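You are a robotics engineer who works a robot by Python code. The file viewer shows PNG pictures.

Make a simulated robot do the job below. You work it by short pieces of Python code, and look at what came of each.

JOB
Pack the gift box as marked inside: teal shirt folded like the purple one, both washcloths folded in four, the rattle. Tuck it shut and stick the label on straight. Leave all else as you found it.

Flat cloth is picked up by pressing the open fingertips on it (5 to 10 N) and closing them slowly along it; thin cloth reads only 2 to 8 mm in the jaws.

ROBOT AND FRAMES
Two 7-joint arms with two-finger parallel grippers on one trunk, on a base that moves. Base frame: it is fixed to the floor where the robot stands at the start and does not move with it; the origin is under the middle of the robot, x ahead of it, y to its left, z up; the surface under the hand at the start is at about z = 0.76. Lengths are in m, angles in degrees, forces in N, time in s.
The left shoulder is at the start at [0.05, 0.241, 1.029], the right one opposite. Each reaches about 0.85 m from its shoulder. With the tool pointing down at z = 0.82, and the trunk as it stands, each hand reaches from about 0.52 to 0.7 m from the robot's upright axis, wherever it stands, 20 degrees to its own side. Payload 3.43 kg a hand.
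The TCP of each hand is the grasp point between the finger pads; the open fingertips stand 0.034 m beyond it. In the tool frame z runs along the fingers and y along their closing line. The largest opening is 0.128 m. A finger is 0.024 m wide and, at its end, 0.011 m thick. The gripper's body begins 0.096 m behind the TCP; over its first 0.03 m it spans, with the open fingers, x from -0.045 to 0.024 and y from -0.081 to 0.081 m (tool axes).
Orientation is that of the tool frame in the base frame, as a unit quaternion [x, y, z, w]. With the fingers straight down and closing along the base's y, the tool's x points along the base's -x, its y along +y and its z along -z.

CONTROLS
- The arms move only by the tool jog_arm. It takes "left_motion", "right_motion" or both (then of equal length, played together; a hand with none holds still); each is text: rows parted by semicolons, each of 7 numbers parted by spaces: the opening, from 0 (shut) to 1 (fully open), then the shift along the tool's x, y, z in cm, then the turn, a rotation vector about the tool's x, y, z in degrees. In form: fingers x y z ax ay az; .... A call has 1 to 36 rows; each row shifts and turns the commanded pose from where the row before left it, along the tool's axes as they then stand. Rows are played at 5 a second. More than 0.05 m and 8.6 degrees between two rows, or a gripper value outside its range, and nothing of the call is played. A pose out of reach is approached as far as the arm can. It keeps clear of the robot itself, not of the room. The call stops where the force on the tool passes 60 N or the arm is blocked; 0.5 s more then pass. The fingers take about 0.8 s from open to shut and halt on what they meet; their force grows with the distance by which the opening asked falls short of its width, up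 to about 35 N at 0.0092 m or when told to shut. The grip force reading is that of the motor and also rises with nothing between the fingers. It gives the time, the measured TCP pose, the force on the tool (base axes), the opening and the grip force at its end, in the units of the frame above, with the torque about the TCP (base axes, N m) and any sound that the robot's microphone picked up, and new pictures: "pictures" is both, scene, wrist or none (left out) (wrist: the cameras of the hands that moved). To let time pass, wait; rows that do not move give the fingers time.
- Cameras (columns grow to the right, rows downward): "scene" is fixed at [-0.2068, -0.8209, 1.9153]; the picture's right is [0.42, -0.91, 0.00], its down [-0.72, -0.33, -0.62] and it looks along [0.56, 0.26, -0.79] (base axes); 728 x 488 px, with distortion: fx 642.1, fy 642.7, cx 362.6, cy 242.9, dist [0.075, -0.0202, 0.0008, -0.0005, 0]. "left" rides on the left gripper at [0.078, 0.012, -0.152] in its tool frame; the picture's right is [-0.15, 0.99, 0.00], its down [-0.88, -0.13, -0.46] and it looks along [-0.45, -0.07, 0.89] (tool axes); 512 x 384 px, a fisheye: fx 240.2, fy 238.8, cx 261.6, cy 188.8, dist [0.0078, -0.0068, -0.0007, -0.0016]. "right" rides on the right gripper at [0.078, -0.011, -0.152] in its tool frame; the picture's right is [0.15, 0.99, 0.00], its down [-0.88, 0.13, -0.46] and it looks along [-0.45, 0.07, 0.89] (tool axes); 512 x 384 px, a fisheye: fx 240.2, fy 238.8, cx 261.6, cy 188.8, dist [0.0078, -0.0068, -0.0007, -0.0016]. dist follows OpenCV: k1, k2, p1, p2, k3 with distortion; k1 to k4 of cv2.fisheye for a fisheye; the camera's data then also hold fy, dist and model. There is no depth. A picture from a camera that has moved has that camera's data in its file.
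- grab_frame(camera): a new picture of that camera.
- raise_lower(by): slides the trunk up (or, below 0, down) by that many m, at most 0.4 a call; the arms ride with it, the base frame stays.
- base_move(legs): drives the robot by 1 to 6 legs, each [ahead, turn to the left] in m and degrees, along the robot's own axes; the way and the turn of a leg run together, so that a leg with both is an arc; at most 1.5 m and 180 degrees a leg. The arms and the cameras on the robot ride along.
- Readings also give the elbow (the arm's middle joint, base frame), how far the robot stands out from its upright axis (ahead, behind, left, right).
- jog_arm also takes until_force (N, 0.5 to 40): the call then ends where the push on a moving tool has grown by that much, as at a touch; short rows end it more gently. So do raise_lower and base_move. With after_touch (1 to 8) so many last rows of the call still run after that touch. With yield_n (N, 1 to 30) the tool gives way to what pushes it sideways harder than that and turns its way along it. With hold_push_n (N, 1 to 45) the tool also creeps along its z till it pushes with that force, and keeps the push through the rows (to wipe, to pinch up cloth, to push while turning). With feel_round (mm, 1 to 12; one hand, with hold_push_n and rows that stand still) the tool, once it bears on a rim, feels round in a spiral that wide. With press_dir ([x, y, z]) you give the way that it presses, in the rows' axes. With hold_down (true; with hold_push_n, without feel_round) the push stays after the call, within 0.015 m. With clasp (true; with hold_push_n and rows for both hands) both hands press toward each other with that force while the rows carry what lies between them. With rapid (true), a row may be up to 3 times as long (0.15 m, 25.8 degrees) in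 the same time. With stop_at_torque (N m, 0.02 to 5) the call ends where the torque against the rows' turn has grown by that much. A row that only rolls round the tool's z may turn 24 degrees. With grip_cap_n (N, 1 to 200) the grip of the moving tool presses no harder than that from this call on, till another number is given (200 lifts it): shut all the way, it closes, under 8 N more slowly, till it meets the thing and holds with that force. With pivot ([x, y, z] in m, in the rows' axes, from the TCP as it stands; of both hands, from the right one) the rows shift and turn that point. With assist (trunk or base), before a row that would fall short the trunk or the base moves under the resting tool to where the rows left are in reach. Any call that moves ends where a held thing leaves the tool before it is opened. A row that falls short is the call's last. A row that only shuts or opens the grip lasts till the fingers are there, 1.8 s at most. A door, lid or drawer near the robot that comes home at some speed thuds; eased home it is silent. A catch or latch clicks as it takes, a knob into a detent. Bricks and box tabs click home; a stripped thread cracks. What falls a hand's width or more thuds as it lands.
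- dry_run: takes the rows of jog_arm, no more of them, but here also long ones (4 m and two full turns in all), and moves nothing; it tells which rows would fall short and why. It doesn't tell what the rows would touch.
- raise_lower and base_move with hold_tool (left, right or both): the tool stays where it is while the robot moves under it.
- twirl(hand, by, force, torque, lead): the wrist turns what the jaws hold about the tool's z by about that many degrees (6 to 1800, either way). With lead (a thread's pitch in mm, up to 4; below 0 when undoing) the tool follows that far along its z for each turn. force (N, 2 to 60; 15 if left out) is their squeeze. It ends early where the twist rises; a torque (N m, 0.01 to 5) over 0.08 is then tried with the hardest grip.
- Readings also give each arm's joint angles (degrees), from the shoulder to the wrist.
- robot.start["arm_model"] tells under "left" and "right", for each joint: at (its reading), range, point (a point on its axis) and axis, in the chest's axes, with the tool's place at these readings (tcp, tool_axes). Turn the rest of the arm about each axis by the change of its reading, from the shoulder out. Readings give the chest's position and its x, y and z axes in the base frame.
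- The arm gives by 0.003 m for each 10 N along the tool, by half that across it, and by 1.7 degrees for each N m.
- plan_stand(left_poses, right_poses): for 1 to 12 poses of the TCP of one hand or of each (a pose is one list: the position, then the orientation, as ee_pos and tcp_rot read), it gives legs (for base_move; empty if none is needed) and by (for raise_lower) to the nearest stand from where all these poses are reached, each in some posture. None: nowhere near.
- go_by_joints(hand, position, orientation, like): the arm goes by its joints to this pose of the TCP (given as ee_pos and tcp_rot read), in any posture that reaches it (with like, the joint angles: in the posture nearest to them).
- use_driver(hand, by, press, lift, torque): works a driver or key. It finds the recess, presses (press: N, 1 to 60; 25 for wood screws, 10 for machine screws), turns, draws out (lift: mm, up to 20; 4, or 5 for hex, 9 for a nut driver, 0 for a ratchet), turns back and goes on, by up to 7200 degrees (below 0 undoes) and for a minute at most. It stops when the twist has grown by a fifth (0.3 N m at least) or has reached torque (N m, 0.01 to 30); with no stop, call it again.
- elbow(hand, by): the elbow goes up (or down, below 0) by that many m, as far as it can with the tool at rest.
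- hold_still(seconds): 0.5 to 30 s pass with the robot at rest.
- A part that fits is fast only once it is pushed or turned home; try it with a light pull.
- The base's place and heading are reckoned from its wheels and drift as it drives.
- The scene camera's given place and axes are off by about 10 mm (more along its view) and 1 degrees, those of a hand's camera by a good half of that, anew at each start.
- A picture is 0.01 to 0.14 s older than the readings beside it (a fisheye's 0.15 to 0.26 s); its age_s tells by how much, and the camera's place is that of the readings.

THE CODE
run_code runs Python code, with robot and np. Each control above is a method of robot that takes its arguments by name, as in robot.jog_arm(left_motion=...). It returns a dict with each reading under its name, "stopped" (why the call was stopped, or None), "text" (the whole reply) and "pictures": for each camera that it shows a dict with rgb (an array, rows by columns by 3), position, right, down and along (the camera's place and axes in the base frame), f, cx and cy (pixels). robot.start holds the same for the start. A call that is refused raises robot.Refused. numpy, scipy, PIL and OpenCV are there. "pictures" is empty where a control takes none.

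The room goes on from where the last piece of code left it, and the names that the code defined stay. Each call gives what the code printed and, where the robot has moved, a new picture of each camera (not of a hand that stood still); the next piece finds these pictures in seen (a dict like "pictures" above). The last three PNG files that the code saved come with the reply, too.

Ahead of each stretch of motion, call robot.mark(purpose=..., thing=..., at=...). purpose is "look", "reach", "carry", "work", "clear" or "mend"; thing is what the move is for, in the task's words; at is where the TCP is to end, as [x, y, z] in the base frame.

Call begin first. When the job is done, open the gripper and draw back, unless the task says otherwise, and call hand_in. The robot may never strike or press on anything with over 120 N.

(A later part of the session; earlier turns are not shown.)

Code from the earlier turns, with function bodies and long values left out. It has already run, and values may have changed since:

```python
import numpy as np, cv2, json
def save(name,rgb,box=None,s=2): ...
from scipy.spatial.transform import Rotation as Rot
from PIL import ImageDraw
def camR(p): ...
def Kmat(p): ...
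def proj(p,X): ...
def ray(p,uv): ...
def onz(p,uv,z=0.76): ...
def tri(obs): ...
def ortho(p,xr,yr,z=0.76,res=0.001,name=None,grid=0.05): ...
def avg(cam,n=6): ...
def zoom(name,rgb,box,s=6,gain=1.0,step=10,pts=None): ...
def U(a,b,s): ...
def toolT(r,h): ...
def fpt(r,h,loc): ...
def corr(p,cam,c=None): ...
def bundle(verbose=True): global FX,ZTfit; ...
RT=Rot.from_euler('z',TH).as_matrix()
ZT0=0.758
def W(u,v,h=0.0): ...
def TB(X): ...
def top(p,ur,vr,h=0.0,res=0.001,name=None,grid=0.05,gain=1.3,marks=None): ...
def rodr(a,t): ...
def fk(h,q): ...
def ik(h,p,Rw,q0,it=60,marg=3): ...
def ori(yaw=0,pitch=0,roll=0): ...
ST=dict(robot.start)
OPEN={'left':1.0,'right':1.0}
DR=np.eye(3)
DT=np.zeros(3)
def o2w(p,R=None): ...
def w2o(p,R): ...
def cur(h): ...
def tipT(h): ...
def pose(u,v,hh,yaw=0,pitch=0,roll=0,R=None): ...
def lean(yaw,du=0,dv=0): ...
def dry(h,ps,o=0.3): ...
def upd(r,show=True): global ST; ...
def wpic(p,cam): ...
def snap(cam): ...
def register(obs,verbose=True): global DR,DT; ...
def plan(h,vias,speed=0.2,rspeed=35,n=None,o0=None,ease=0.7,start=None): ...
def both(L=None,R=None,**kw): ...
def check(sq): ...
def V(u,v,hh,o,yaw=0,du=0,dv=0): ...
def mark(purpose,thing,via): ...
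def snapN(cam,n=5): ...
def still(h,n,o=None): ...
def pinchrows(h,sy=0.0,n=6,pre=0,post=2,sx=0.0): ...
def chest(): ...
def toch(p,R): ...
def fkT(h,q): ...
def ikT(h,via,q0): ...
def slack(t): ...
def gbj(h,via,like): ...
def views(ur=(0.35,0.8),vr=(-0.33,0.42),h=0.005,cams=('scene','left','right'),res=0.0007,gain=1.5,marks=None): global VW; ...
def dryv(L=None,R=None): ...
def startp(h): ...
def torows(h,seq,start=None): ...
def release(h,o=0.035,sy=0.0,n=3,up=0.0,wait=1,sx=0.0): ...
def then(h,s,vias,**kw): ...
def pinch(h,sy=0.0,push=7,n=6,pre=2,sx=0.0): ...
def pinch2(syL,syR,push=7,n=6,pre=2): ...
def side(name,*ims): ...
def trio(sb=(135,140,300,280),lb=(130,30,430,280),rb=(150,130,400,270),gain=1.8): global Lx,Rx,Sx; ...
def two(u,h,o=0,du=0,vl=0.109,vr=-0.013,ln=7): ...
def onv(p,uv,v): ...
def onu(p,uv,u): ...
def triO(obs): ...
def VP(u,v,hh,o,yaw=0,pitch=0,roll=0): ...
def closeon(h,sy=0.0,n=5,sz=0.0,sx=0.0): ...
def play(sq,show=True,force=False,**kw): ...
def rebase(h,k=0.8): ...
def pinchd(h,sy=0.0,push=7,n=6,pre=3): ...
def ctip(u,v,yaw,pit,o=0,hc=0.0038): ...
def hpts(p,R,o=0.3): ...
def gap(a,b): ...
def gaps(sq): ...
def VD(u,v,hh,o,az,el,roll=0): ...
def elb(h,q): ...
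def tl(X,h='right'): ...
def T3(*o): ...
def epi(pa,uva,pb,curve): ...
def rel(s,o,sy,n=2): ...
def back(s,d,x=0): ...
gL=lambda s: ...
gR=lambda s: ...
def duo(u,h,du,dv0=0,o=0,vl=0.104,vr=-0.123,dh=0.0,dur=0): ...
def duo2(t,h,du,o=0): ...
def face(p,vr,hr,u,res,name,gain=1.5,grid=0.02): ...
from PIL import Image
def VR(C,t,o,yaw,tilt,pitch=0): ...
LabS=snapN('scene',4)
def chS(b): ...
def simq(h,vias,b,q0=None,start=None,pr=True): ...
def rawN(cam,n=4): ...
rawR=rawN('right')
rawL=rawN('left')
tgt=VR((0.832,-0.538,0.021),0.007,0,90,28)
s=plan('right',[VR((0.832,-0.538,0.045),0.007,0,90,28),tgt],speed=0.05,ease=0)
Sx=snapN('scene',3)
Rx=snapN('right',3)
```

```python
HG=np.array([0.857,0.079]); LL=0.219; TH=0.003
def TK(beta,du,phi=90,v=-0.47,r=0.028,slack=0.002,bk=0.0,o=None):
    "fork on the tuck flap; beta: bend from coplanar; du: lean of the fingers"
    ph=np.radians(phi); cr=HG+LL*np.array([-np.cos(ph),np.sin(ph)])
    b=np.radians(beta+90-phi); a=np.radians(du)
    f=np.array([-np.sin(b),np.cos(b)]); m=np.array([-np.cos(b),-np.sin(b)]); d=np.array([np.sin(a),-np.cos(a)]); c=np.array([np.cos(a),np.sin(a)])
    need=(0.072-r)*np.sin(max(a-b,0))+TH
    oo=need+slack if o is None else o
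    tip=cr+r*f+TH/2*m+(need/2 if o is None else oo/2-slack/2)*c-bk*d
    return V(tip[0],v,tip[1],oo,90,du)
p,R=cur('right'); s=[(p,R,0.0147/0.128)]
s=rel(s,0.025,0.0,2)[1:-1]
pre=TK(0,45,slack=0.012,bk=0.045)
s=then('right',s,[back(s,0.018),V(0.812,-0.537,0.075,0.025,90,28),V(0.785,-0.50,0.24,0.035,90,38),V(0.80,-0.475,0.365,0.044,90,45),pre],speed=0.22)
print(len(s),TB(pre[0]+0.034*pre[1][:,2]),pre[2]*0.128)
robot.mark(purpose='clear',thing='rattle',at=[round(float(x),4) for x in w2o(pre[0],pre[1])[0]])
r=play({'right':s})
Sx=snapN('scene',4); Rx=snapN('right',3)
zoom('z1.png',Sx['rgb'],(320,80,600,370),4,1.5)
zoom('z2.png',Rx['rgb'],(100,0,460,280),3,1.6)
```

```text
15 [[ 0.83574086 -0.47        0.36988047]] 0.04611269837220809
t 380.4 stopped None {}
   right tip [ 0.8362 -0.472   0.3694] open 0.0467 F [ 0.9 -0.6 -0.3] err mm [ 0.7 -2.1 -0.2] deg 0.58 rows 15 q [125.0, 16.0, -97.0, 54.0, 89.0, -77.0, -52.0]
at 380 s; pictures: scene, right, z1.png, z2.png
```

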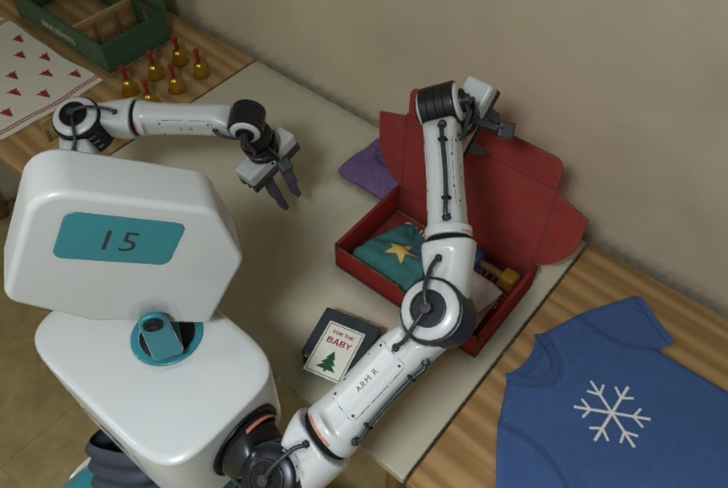

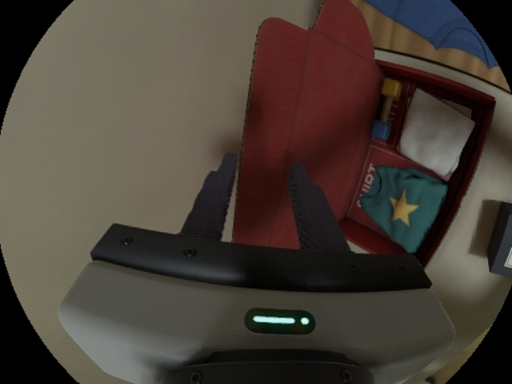

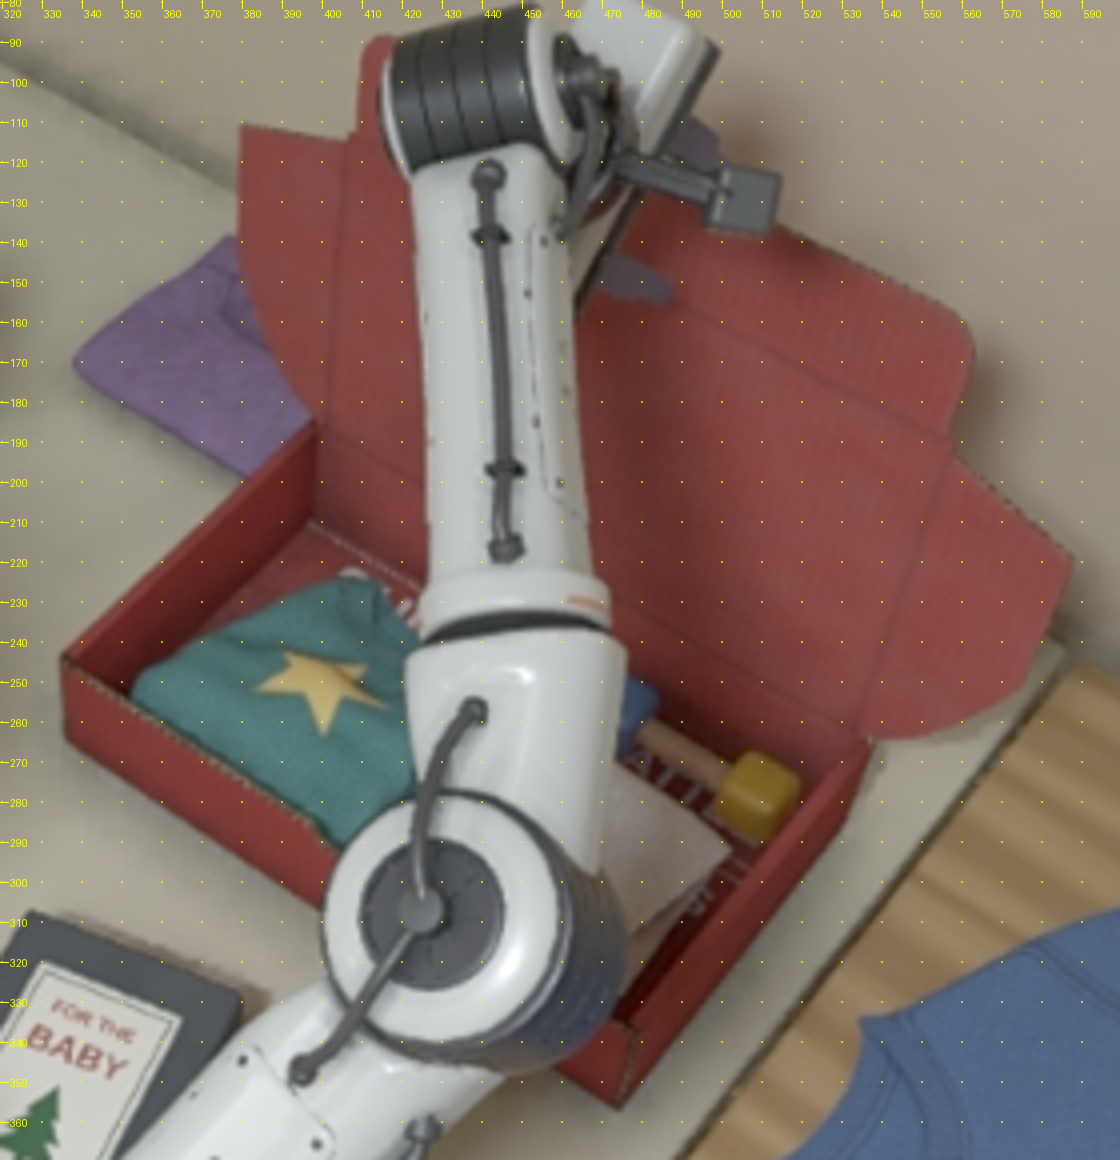

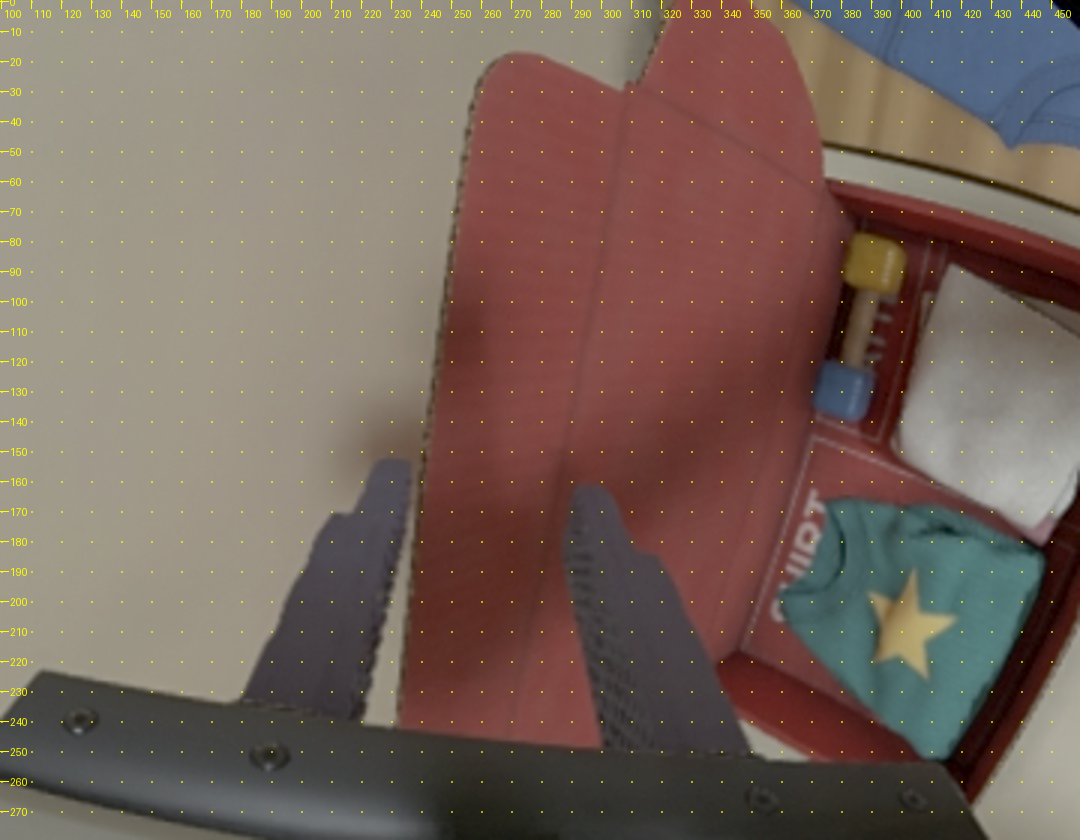

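```python
Rx=snapN('right',6); CONT=Rx
top(Rx,(0.62,0.88),(-0.65,-0.24),0.03,0.00035,'o1.png',grid=0.02,gain=1.9)
face(Rx,(-0.70,-0.40),(0.22,0.40),0.856,0.0003,'o2.png')
T3((Sx,(556.2,189.5)),(Rx,(307.3,28.5)))
print(ST['right_wrist_torque'],ST['right_wrist_force'])
```

```text
[ 0.8673 -0.6116  0.2964] [1.6 2.6]
[0.04, 0.0, 0.0] [0.7, -0.8, -0.3]
at 380 s; pictures: o1.png, o2.png
```

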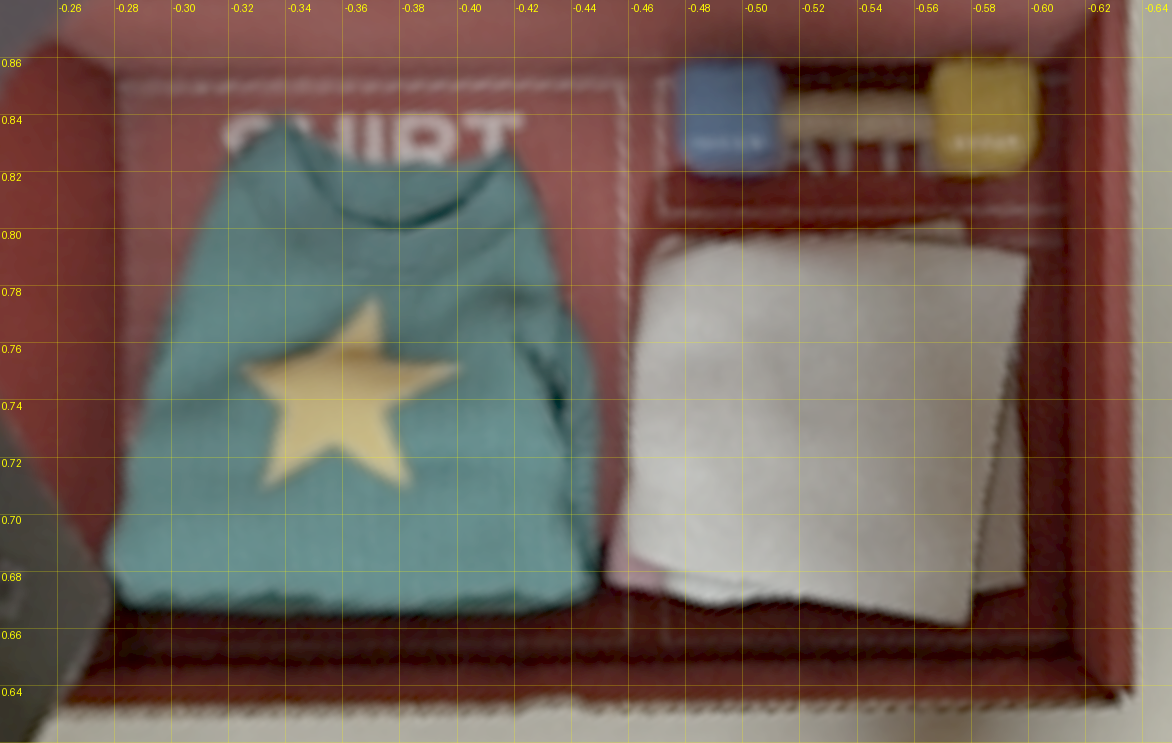

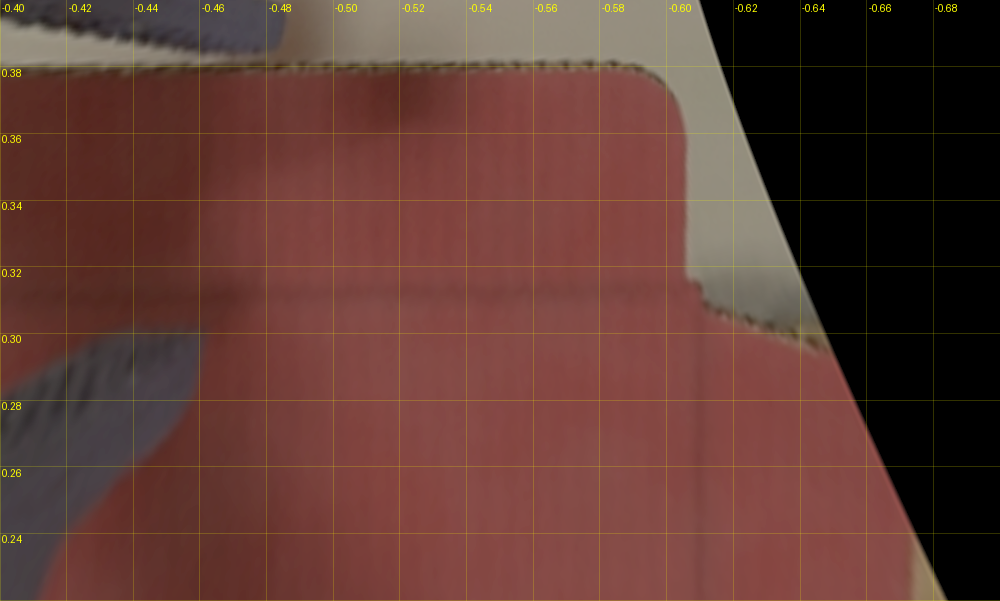

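```python
R0=wpic(rawR,'right'); Sx=snapN('scene',6)
zoom('z1.png',Rx['rgb'],(280,0,400,90),10,1.8,step=5)
zoom('z2.png',R0['rgb'],(20,160,160,260),9,1.8,step=5)
a=zoom(None,LabS['rgb'],(540,150,600,270),8,1.6,step=5); b=zoom(None,Sx['rgb'],(540,150,600,270),8,1.6,step=5)
I=Image.new('RGB',(a.width*2,a.height)); I.paste(a,(0,0)); I.paste(b,(a.width,0)); I.save('z3.png')
def shift(A,B,box):
    x0,y0,x1,y1=box; f=lambda p:(p['rgb'][y0:y1,x0:x1,0].astype(np.float32)-p['rgb'][y0:y1,x0:x1,1].astype(np.float32))
    M=np.eye(2,3,dtype=np.float32); cc,M=cv2.findTransformECC(f(A),f(B),M,cv2.MOTION_TRANSLATION,(3,100,1e-5)); return M[:,2].round(2),round(cc,3)
for bx in[(540,150,570,200),(570,205,595,240),(372,102,402,125),(328,235,348,275)]: print(shift(LabS,Sx,bx))
print(proj(Sx,W(0.857,-0.615,0.298)),proj(Sx,W(0.867,-0.615,0.298)))
```

```text
(array([ 0.95, -1.34], dtype=float32), 0.999)
(array([ 0.97, -1.69], dtype=float32), 1.0)
(array([ 0.01, -0.37], dtype=float32), 0.999)
(array([-0.45, -2.56], dtype=float32), 0.725)
[[556.43832889 191.99486501]] [[559.17534324 188.87543789]]
at 380 s; pictures: z1.png, z2.png, z3.png
```

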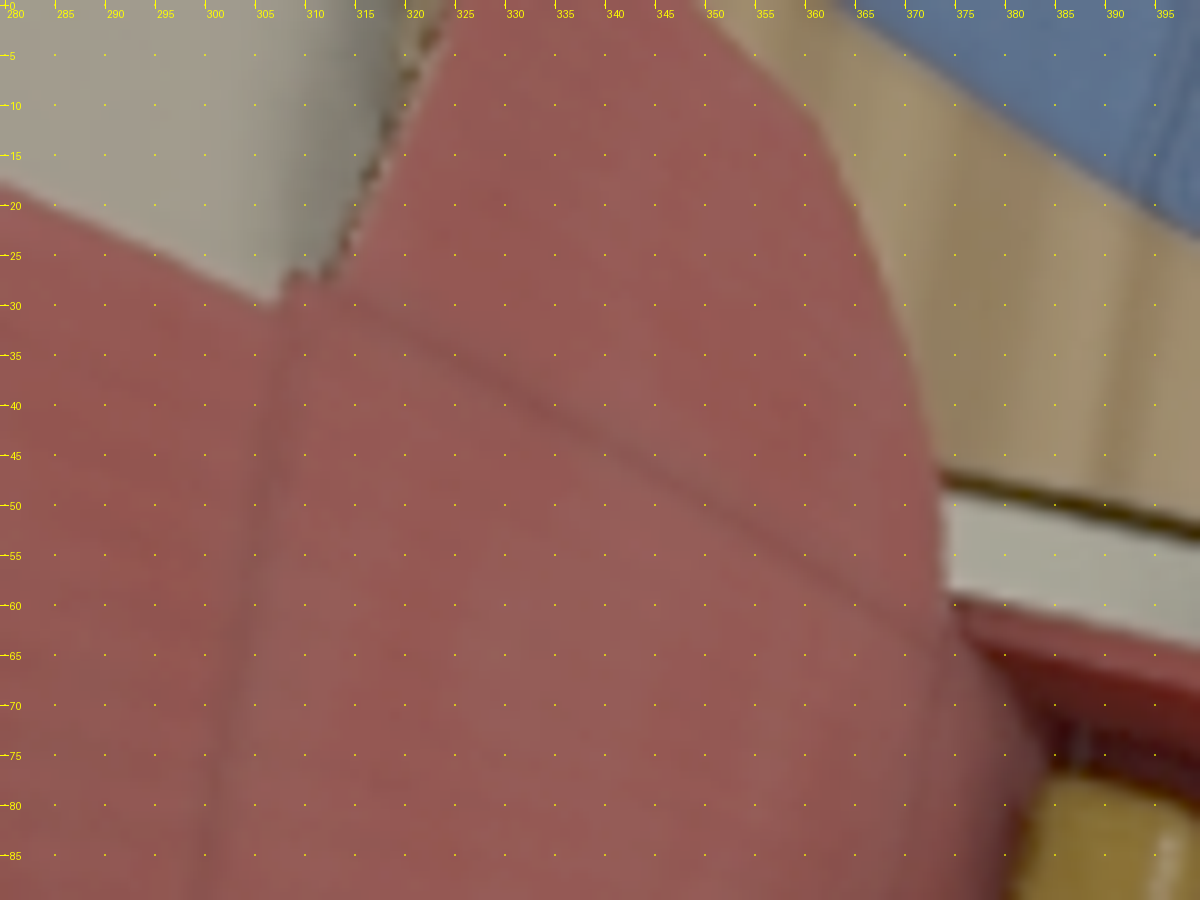

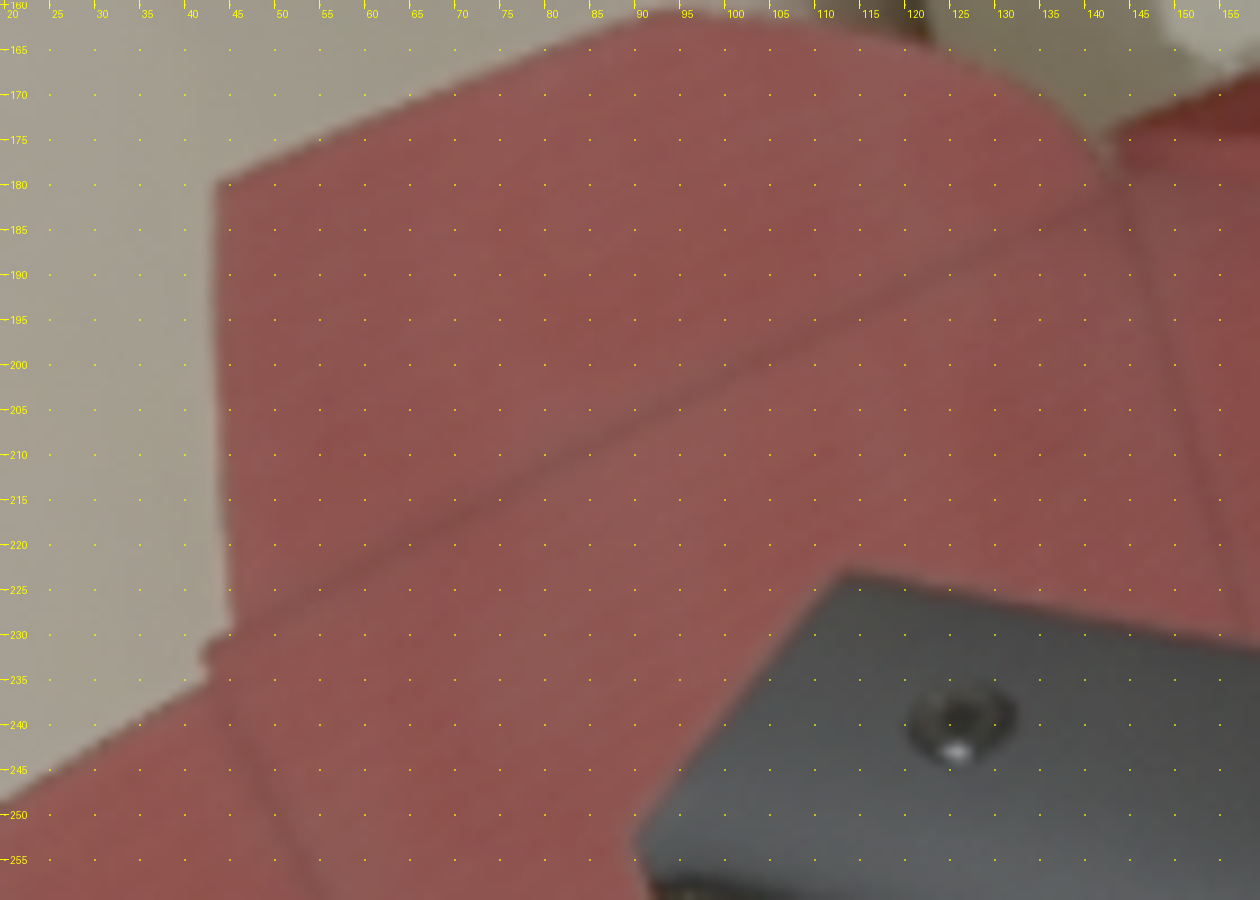

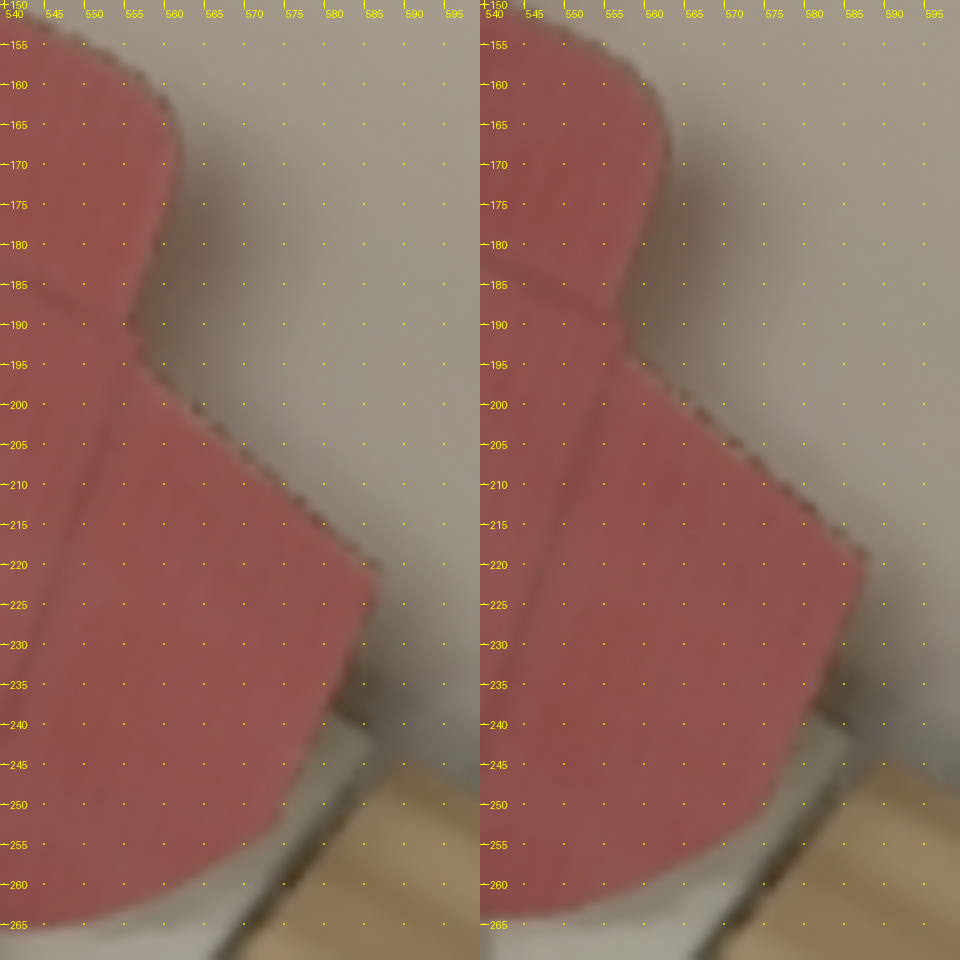

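```python
T3((R0,(41.8,231.8)),(LabS,(556.8,190.5)))
T3((R0,(43.2,179.8)),(LabS,(587.3,220.7)))
T3((Rx,(308,26.5)),(Sx,(557.8,189.2)))
T3((Rx,(308,26.5)),(R0,(41.8,231.8)))
BX=dict(x=0.0,y=0.0,th=0.0,phi=90.0,beta=0.0,gl=0.0,gr=0.0)
G=dict(uh=0.858,hh=0.079,L=0.219,F=0.072,vl=-0.273,vr=-0.615,w=0.069)
BC=np.array([0.747,-0.444])
def bxT(P,B=None):
    "nominal box coords (u,v,h) -> table coords"
    B=B or BX; P=np.atleast_2d(np.array(P,float)); t=np.radians(B['th']); Rm=np.array([[np.cos(t),-np.sin(t)],[np.sin(t),np.cos(t)]])
    return np.c_[(P[:,:2]-BC)@Rm.T+BC+[B['x'],B['y']],P[:,2]]
def lidP(s,n,v,phi):
    ph=np.radians(phi); return [G['uh']-s*np.cos(ph)-n*np.sin(ph),v,G['hh']+s*np.sin(ph)-n*np.cos(ph)]
def model(B=None):
    B=B or BX; ph=B['phi']; L=G['L']; out={}
    out['rim']=[(0.86,-0.26,0.078),(0.635,-0.26,0.078),(0.635,-0.627,0.078),(0.86,-0.627,0.078)]
    out['base']=[(0.86,-0.26,0.001),(0.635,-0.26,0.001),(0.635,-0.627,0.001),(0.86,-0.627,0.001)]
    out['e1']=[(0.635,-0.26,0.001),(0.635,-0.26,0.078)]; out['e2']=[(0.635,-0.627,0.001),(0.635,-0.627,0.078)]; out['e3']=[(0.86,-0.627,0.001),(0.86,-0.627,0.078)]
    out['lid']=[lidP(s,0,v,ph) for s,v in[(0,G['vl']),(L,G['vl']),(L,G['vr']),(0,G['vr']),(0,G['vl'])]]
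    b=np.radians(B['beta']); F=G['F']
    out['tuck']=[lidP(L+r*np.cos(b),r*np.sin(b),v,ph) for r,v in[(0,-0.278),(F-0.02,-0.278),(F-0.006,-0.284),(F,-0.298),(F,-0.591),(F-0.006,-0.605),(F-0.02,-0.611),(0,-0.611)]]
    for k,v0,sg in(('gl',G['vl'],1),('gr',G['vr'],-1)):
        g=np.radians(B[k]); out[k]=[lidP(s,r*np.sin(g),v0+sg*r*np.cos(g),ph) for s,r in[(0.212,0),(0.188,0.069),(0.096,0.069),(0.031,0.041),(0.012,0.022),(0.003,0.005)]]
    return {k:bxT(P,B) for k,P in out.items()}
def dens(P,n=12): return np.vstack([np.linspace(P[i],P[i+1],n,endpoint=False) for i in range(len(P)-1)]+[P[-1:]])
def TW(P): return np.atleast_2d(P)@RT.T+[0,0,ZT0]
def over(name,p,box,s,B=None,gain=1.7,keys=None):
    im=zoom(None,p['rgb'],box,s,gain); D=ImageDraw.Draw(im,'RGBA')
    for k,P in model(B).items():
        if keys and k not in keys: continue
        for u,v in proj(p,TW(dens(P,10))):
            c=(u-box[0]+.5)*s; r=(v-box[1]+.5)*s
            if abs(c)<5000 and abs(r)<5000: D.ellipse([c-1.3,r-1.3,c+1.3,r+1.3],fill=(0,255,255,255))
    im.save(name)
BX.update(x=0.003,th=0.6,phi=90.7)
over('z1.png',Sx,(320,80,600,370),4); over('z2.png',Rx,(220,0,512,290),4); over('z3.png',snapN('left',3),(0,0,300,200),4)
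```

```text
[ 0.861  -0.6139  0.2978] [0.2 0.2]
[ 0.8599 -0.6836  0.2663] [0.3 0.2]
[ 0.8665 -0.6139  0.2986] [1.7 1. ]
[ 0.8682 -0.6136  0.2977] [1.4 1. ]
at 380 s; pictures: z1.png, z2.png, z3.png
```

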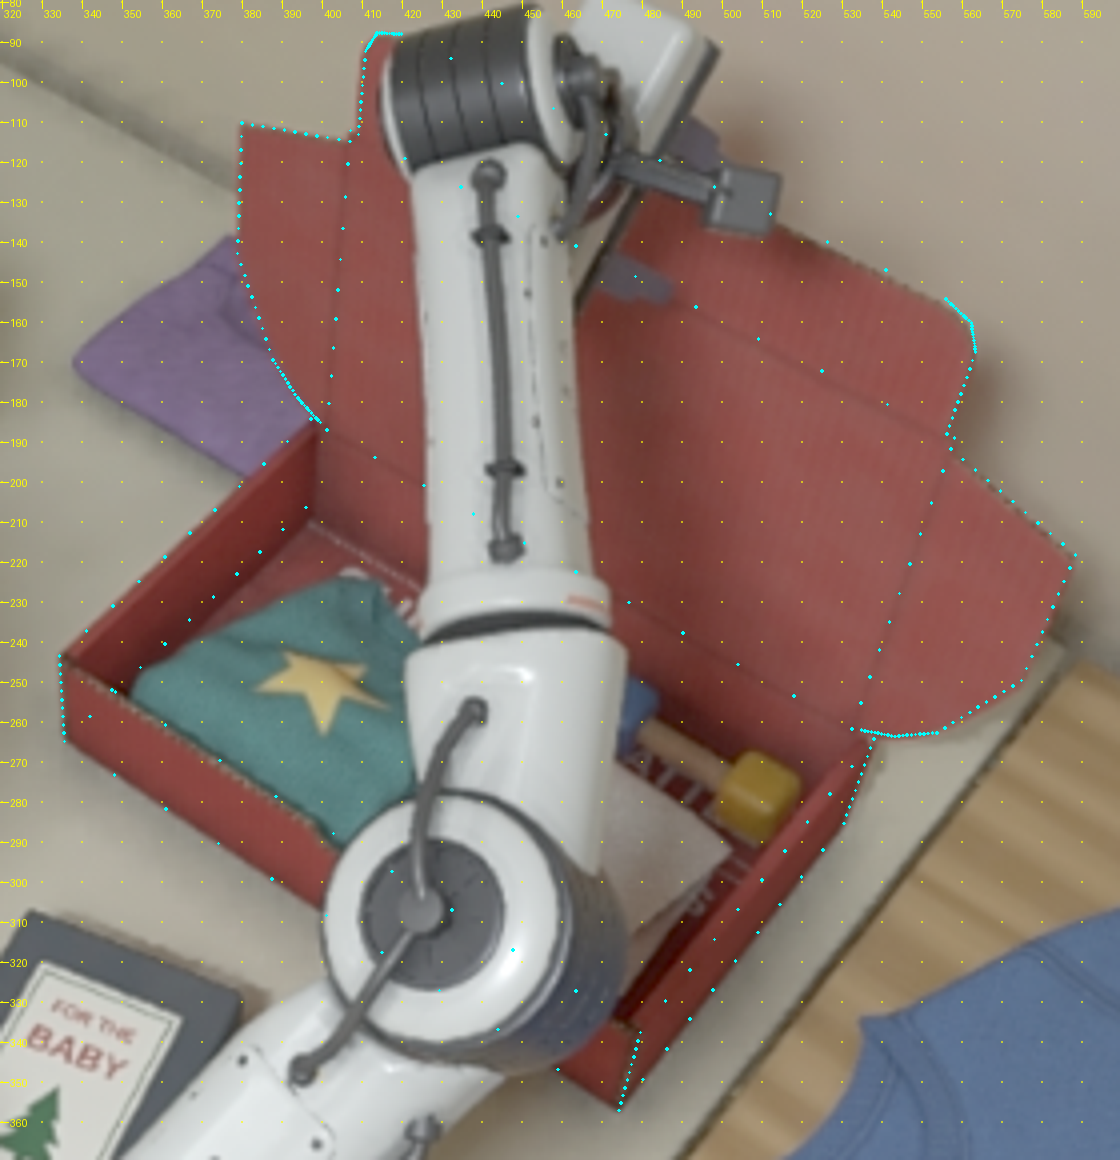

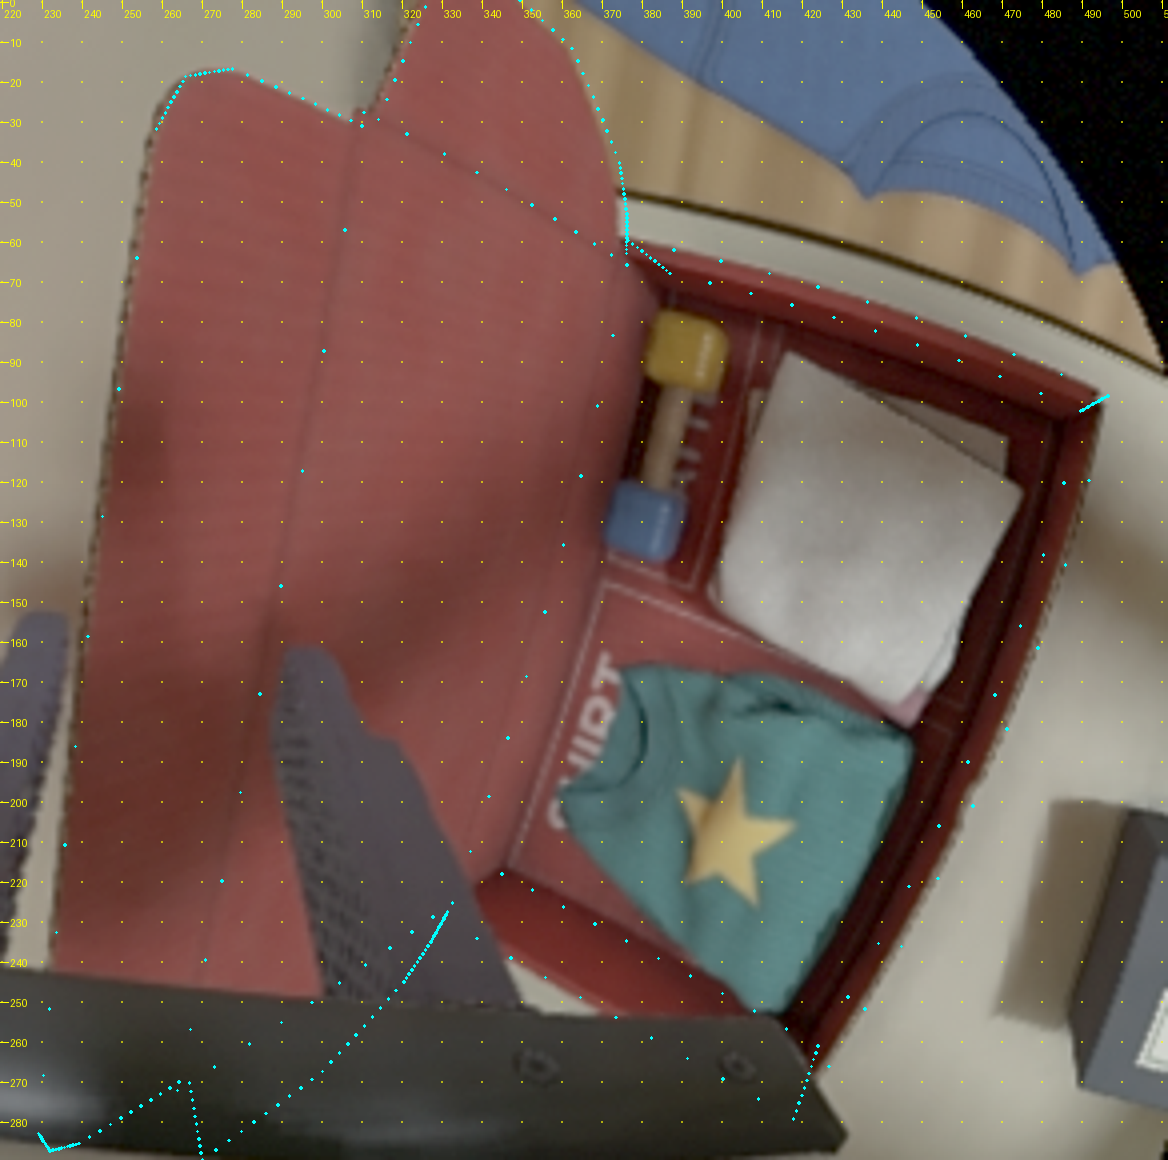

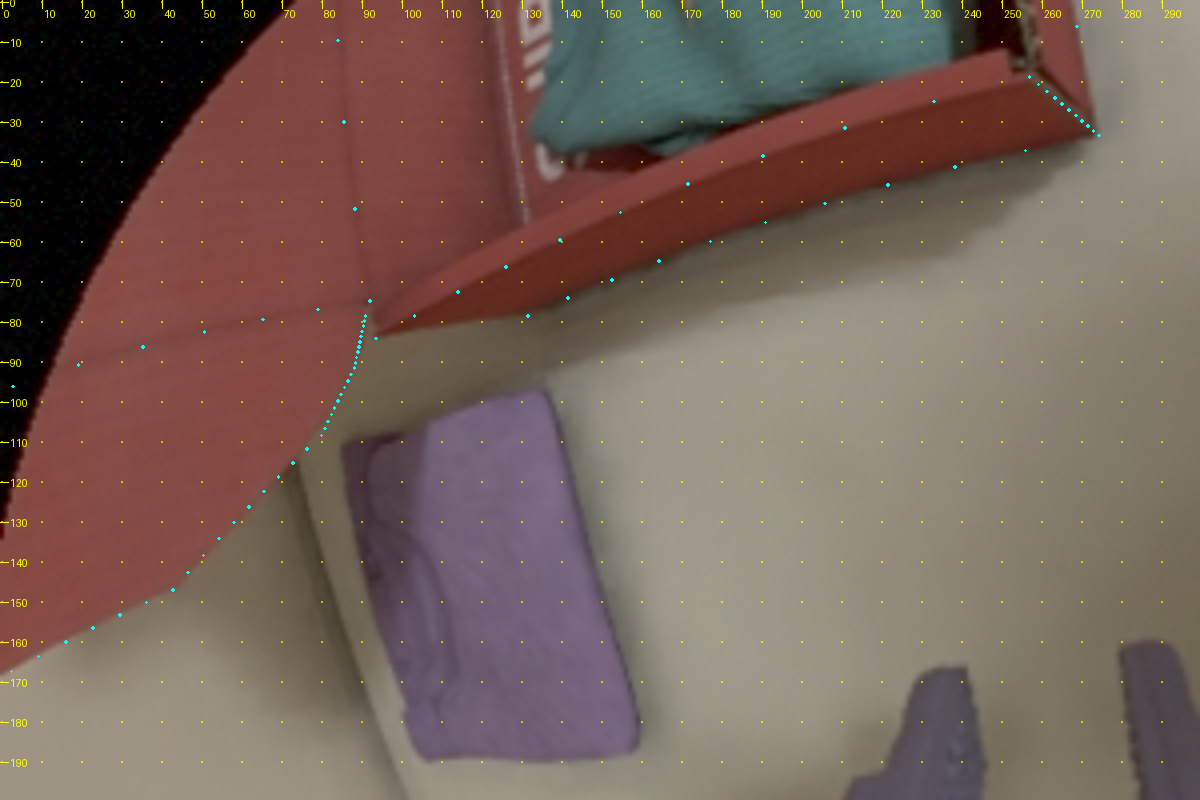

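```python
HG=np.array([0.8635,0.079]); PH=90.7
vias=[TK(0,45,PH,slack=0.010,bk=0.004),TK(12,47,PH,slack=0.003),TK(28,51,PH),TK(44,57,PH),TK(60,66,PH,slack=0.0015)]
s=plan('right',vias[:1],speed=0.08,ease=0.3)
for v_ in vias[1:]: s=then('right',s,[v_],n=2,ease=0)
s+=[s[-1]]*2
mark('work','gift box tuck flap',vias[-1])
r=play({'right':s}); print(np.array(ST['right_wrist_torque'])@RT,ST['right_grasp_force'])
Sx=snapN('scene',4); Rx=snapN('right',3)
BX.update(beta=60)
over('z1.png',Sx,(320,80,600,370),4); over('z2.png',Rx,(150,0,512,290),3)
```

```text
t 383.2 stopped None {'left_mean force': [0.39, 0.21, 0.72], 'right_mean force': [-1.43, 0.27, 7.96]}
   right tip [ 0.8429 -0.4687  0.3214] open 0.0106 F [-2.1 -0.9  8.3] err mm [-0.1  1.2  6.5] deg 0.36 rows 14 q [123.0, 30.0, -106.0, 90.0, 57.0, -60.0, -16.0]
[-0.0464016   0.01862501  0.02      ] 3.0
at 383 s; pictures: scene, right, z1.png, z2.png
```

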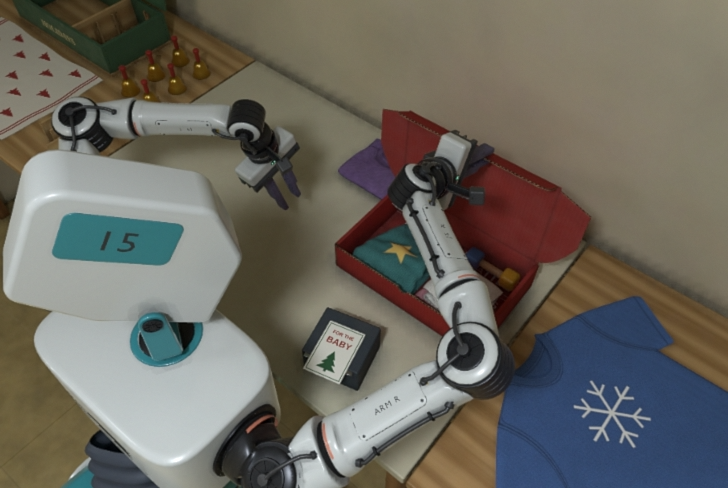

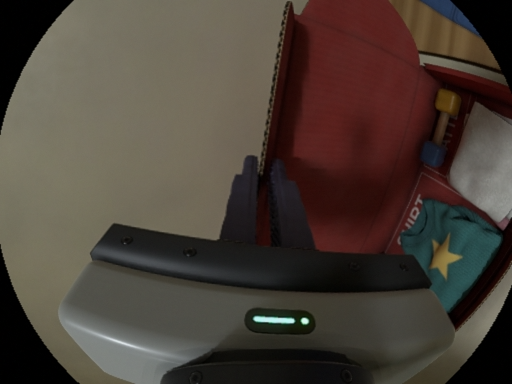

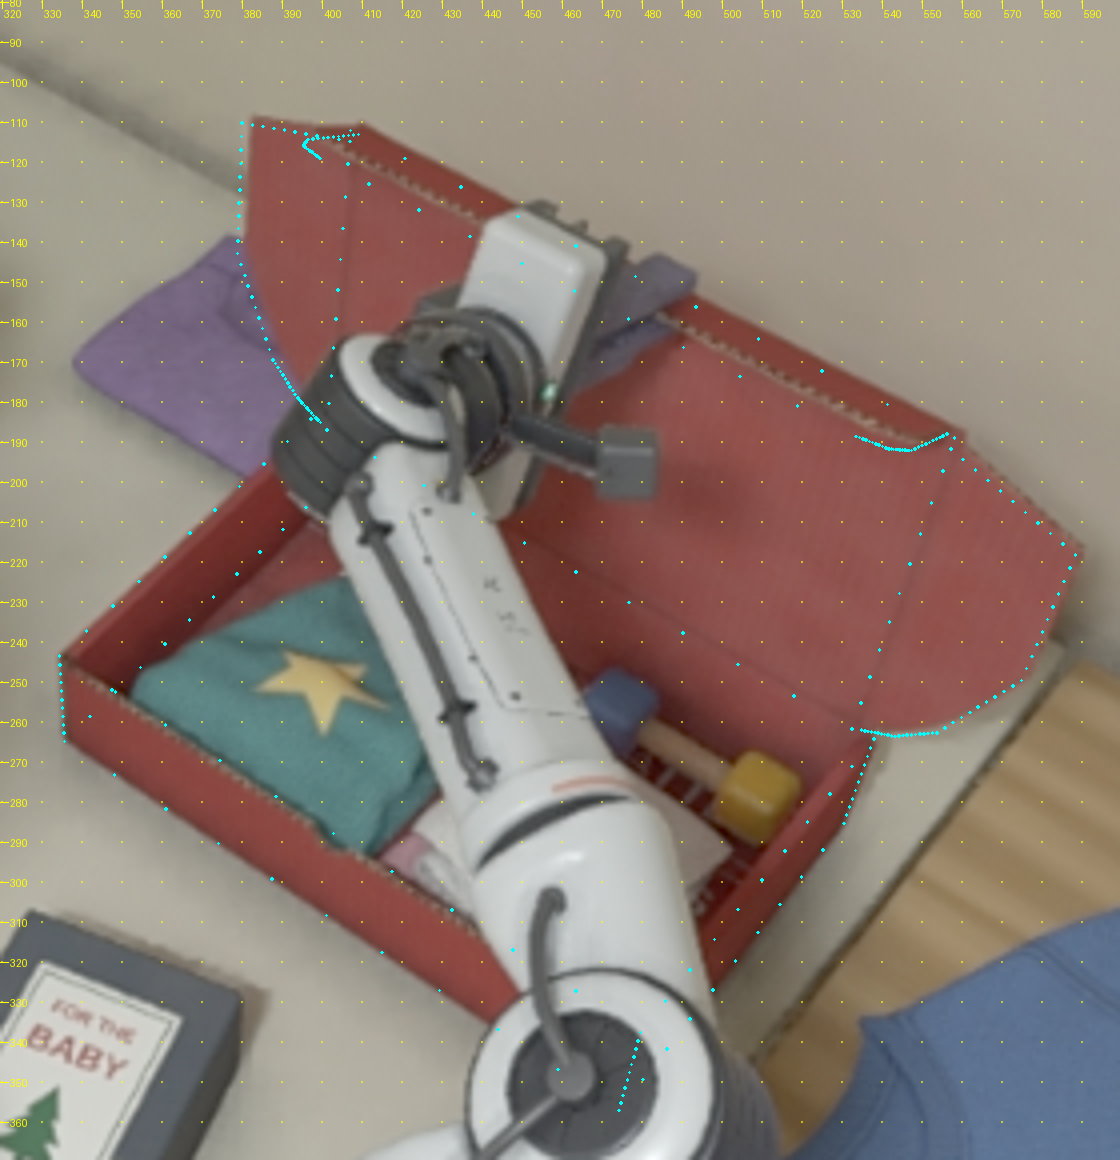

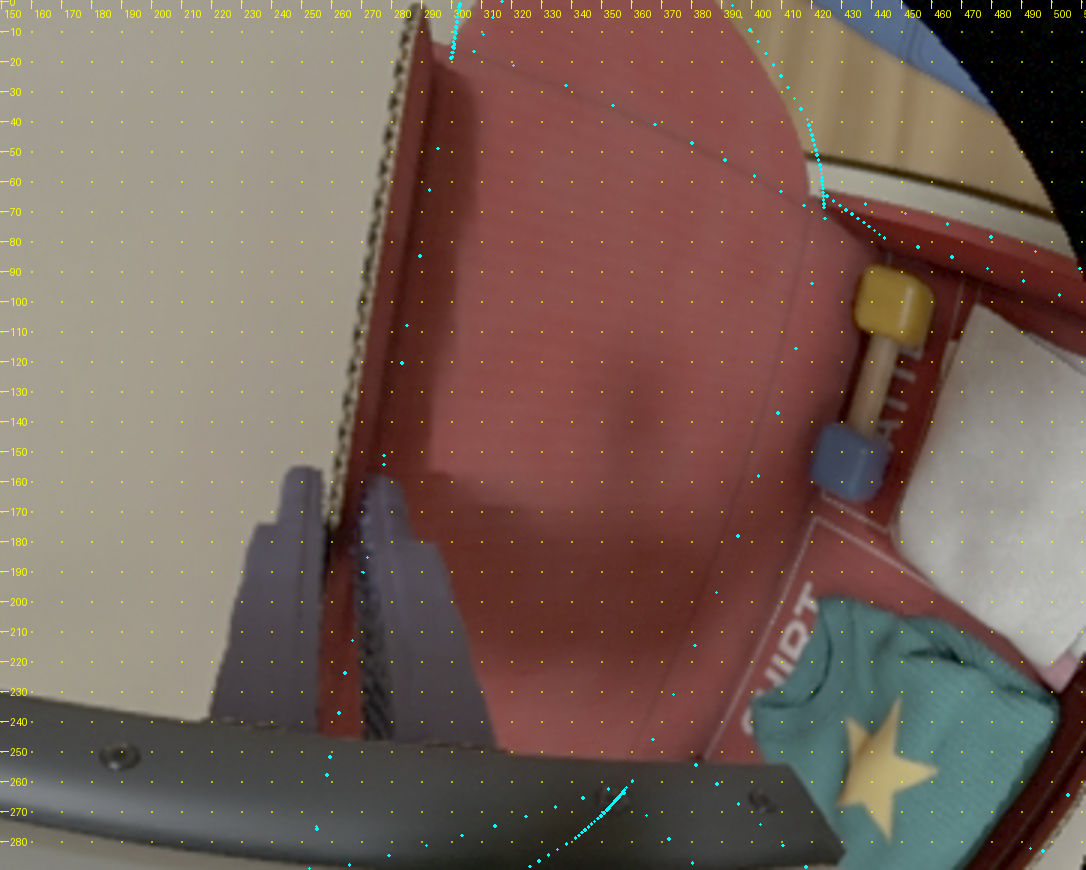

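```python
def rotv(pose_,c,ang,sh=(0,0,0),o=None):
    "turn a world pose about the table v axis through (u,h)=c; ang>0 tips the top toward the robot"
    ax=RT@np.array([0,-1.0,0]); Rm=Rot.from_rotvec(ax*np.radians(ang)).as_matrix(); C=W(c[0],0,c[1])
    return (C+Rm@(pose_[0]-C)+RT@np.array(sh,float),Rm@pose_[1],pose_[2] if o is None else o/0.128)
def wrench(h,about):
    F=np.array(ST.get(h+'_mean force') if False else ST[h+'_wrist_force'])@DR.T@RT; T=np.array(ST[h+'_wrist_torque'])@DR.T@RT
    r=TB(cur(h)[0])[0]-np.array(about); return F.round(1),(T+np.cross(r,F)).round(2)
print(wrench('right',(0.872,-0.47,0.298)),wrench('right',(0.8635,-0.47,0.079)))
A0=(*cur('right'),OPEN['right'])
vias=[rotv(A0,(0.871,0.298),a,(-0.004*a/32,0,-0.004)) for a in(8,16,24,32)]
s=plan('right',vias,rspeed=35,ease=0.3); s+=[s[-1]]*2
mark('work','gift box tuck flap',rotv(A0,(0.871,0.298),60))
r=play({'right':s}); print(wrench('right',(0.868,-0.47,0.298)),wrench('right',(0.8635,-0.47,0.079)),ST['right_grasp_force'])
Sx=snapN('scene',4); Rx=snapN('right',3)
BX.update(beta=90,phi=91.5)
over('z1.png',Sx,(320,80,600,370),4); over('z2.png',Rx,(150,0,512,290),3)
```

```text
(array([-2.1, -0.9,  8.3]), array([-0.  ,  0.44,  0.08])) (array([-2.1, -0.9,  8.3]), array([ 0.19, -0.1 ,  0.07]))
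t 385.0 stopped stopped in row 7 (right hand): the held thing left the tool; the commanded pose is now the measured one {'stopped in row 7 (right hand)': 'the held thing left the tool; the commanded pose is now the measured one'}
   right tip [ 0.8327 -0.4688  0.3006] open 0.01 F [-1.   0.7  3.8] err mm [ 1.6 -0.2  3.9] deg 3.73 rows 8 q [111.0, 34.0, -113.0, 106.0, 3.0, -69.0, 18.0]
(array([-1. ,  0.7,  3.8]), array([-0.02,  0.26, -0.05])) (array([-1. ,  0.7,  3.8]), array([-0.16,  0.02, -0.05])) 2.1
at 385 s; pictures: scene, right, z1.png, z2.png
```

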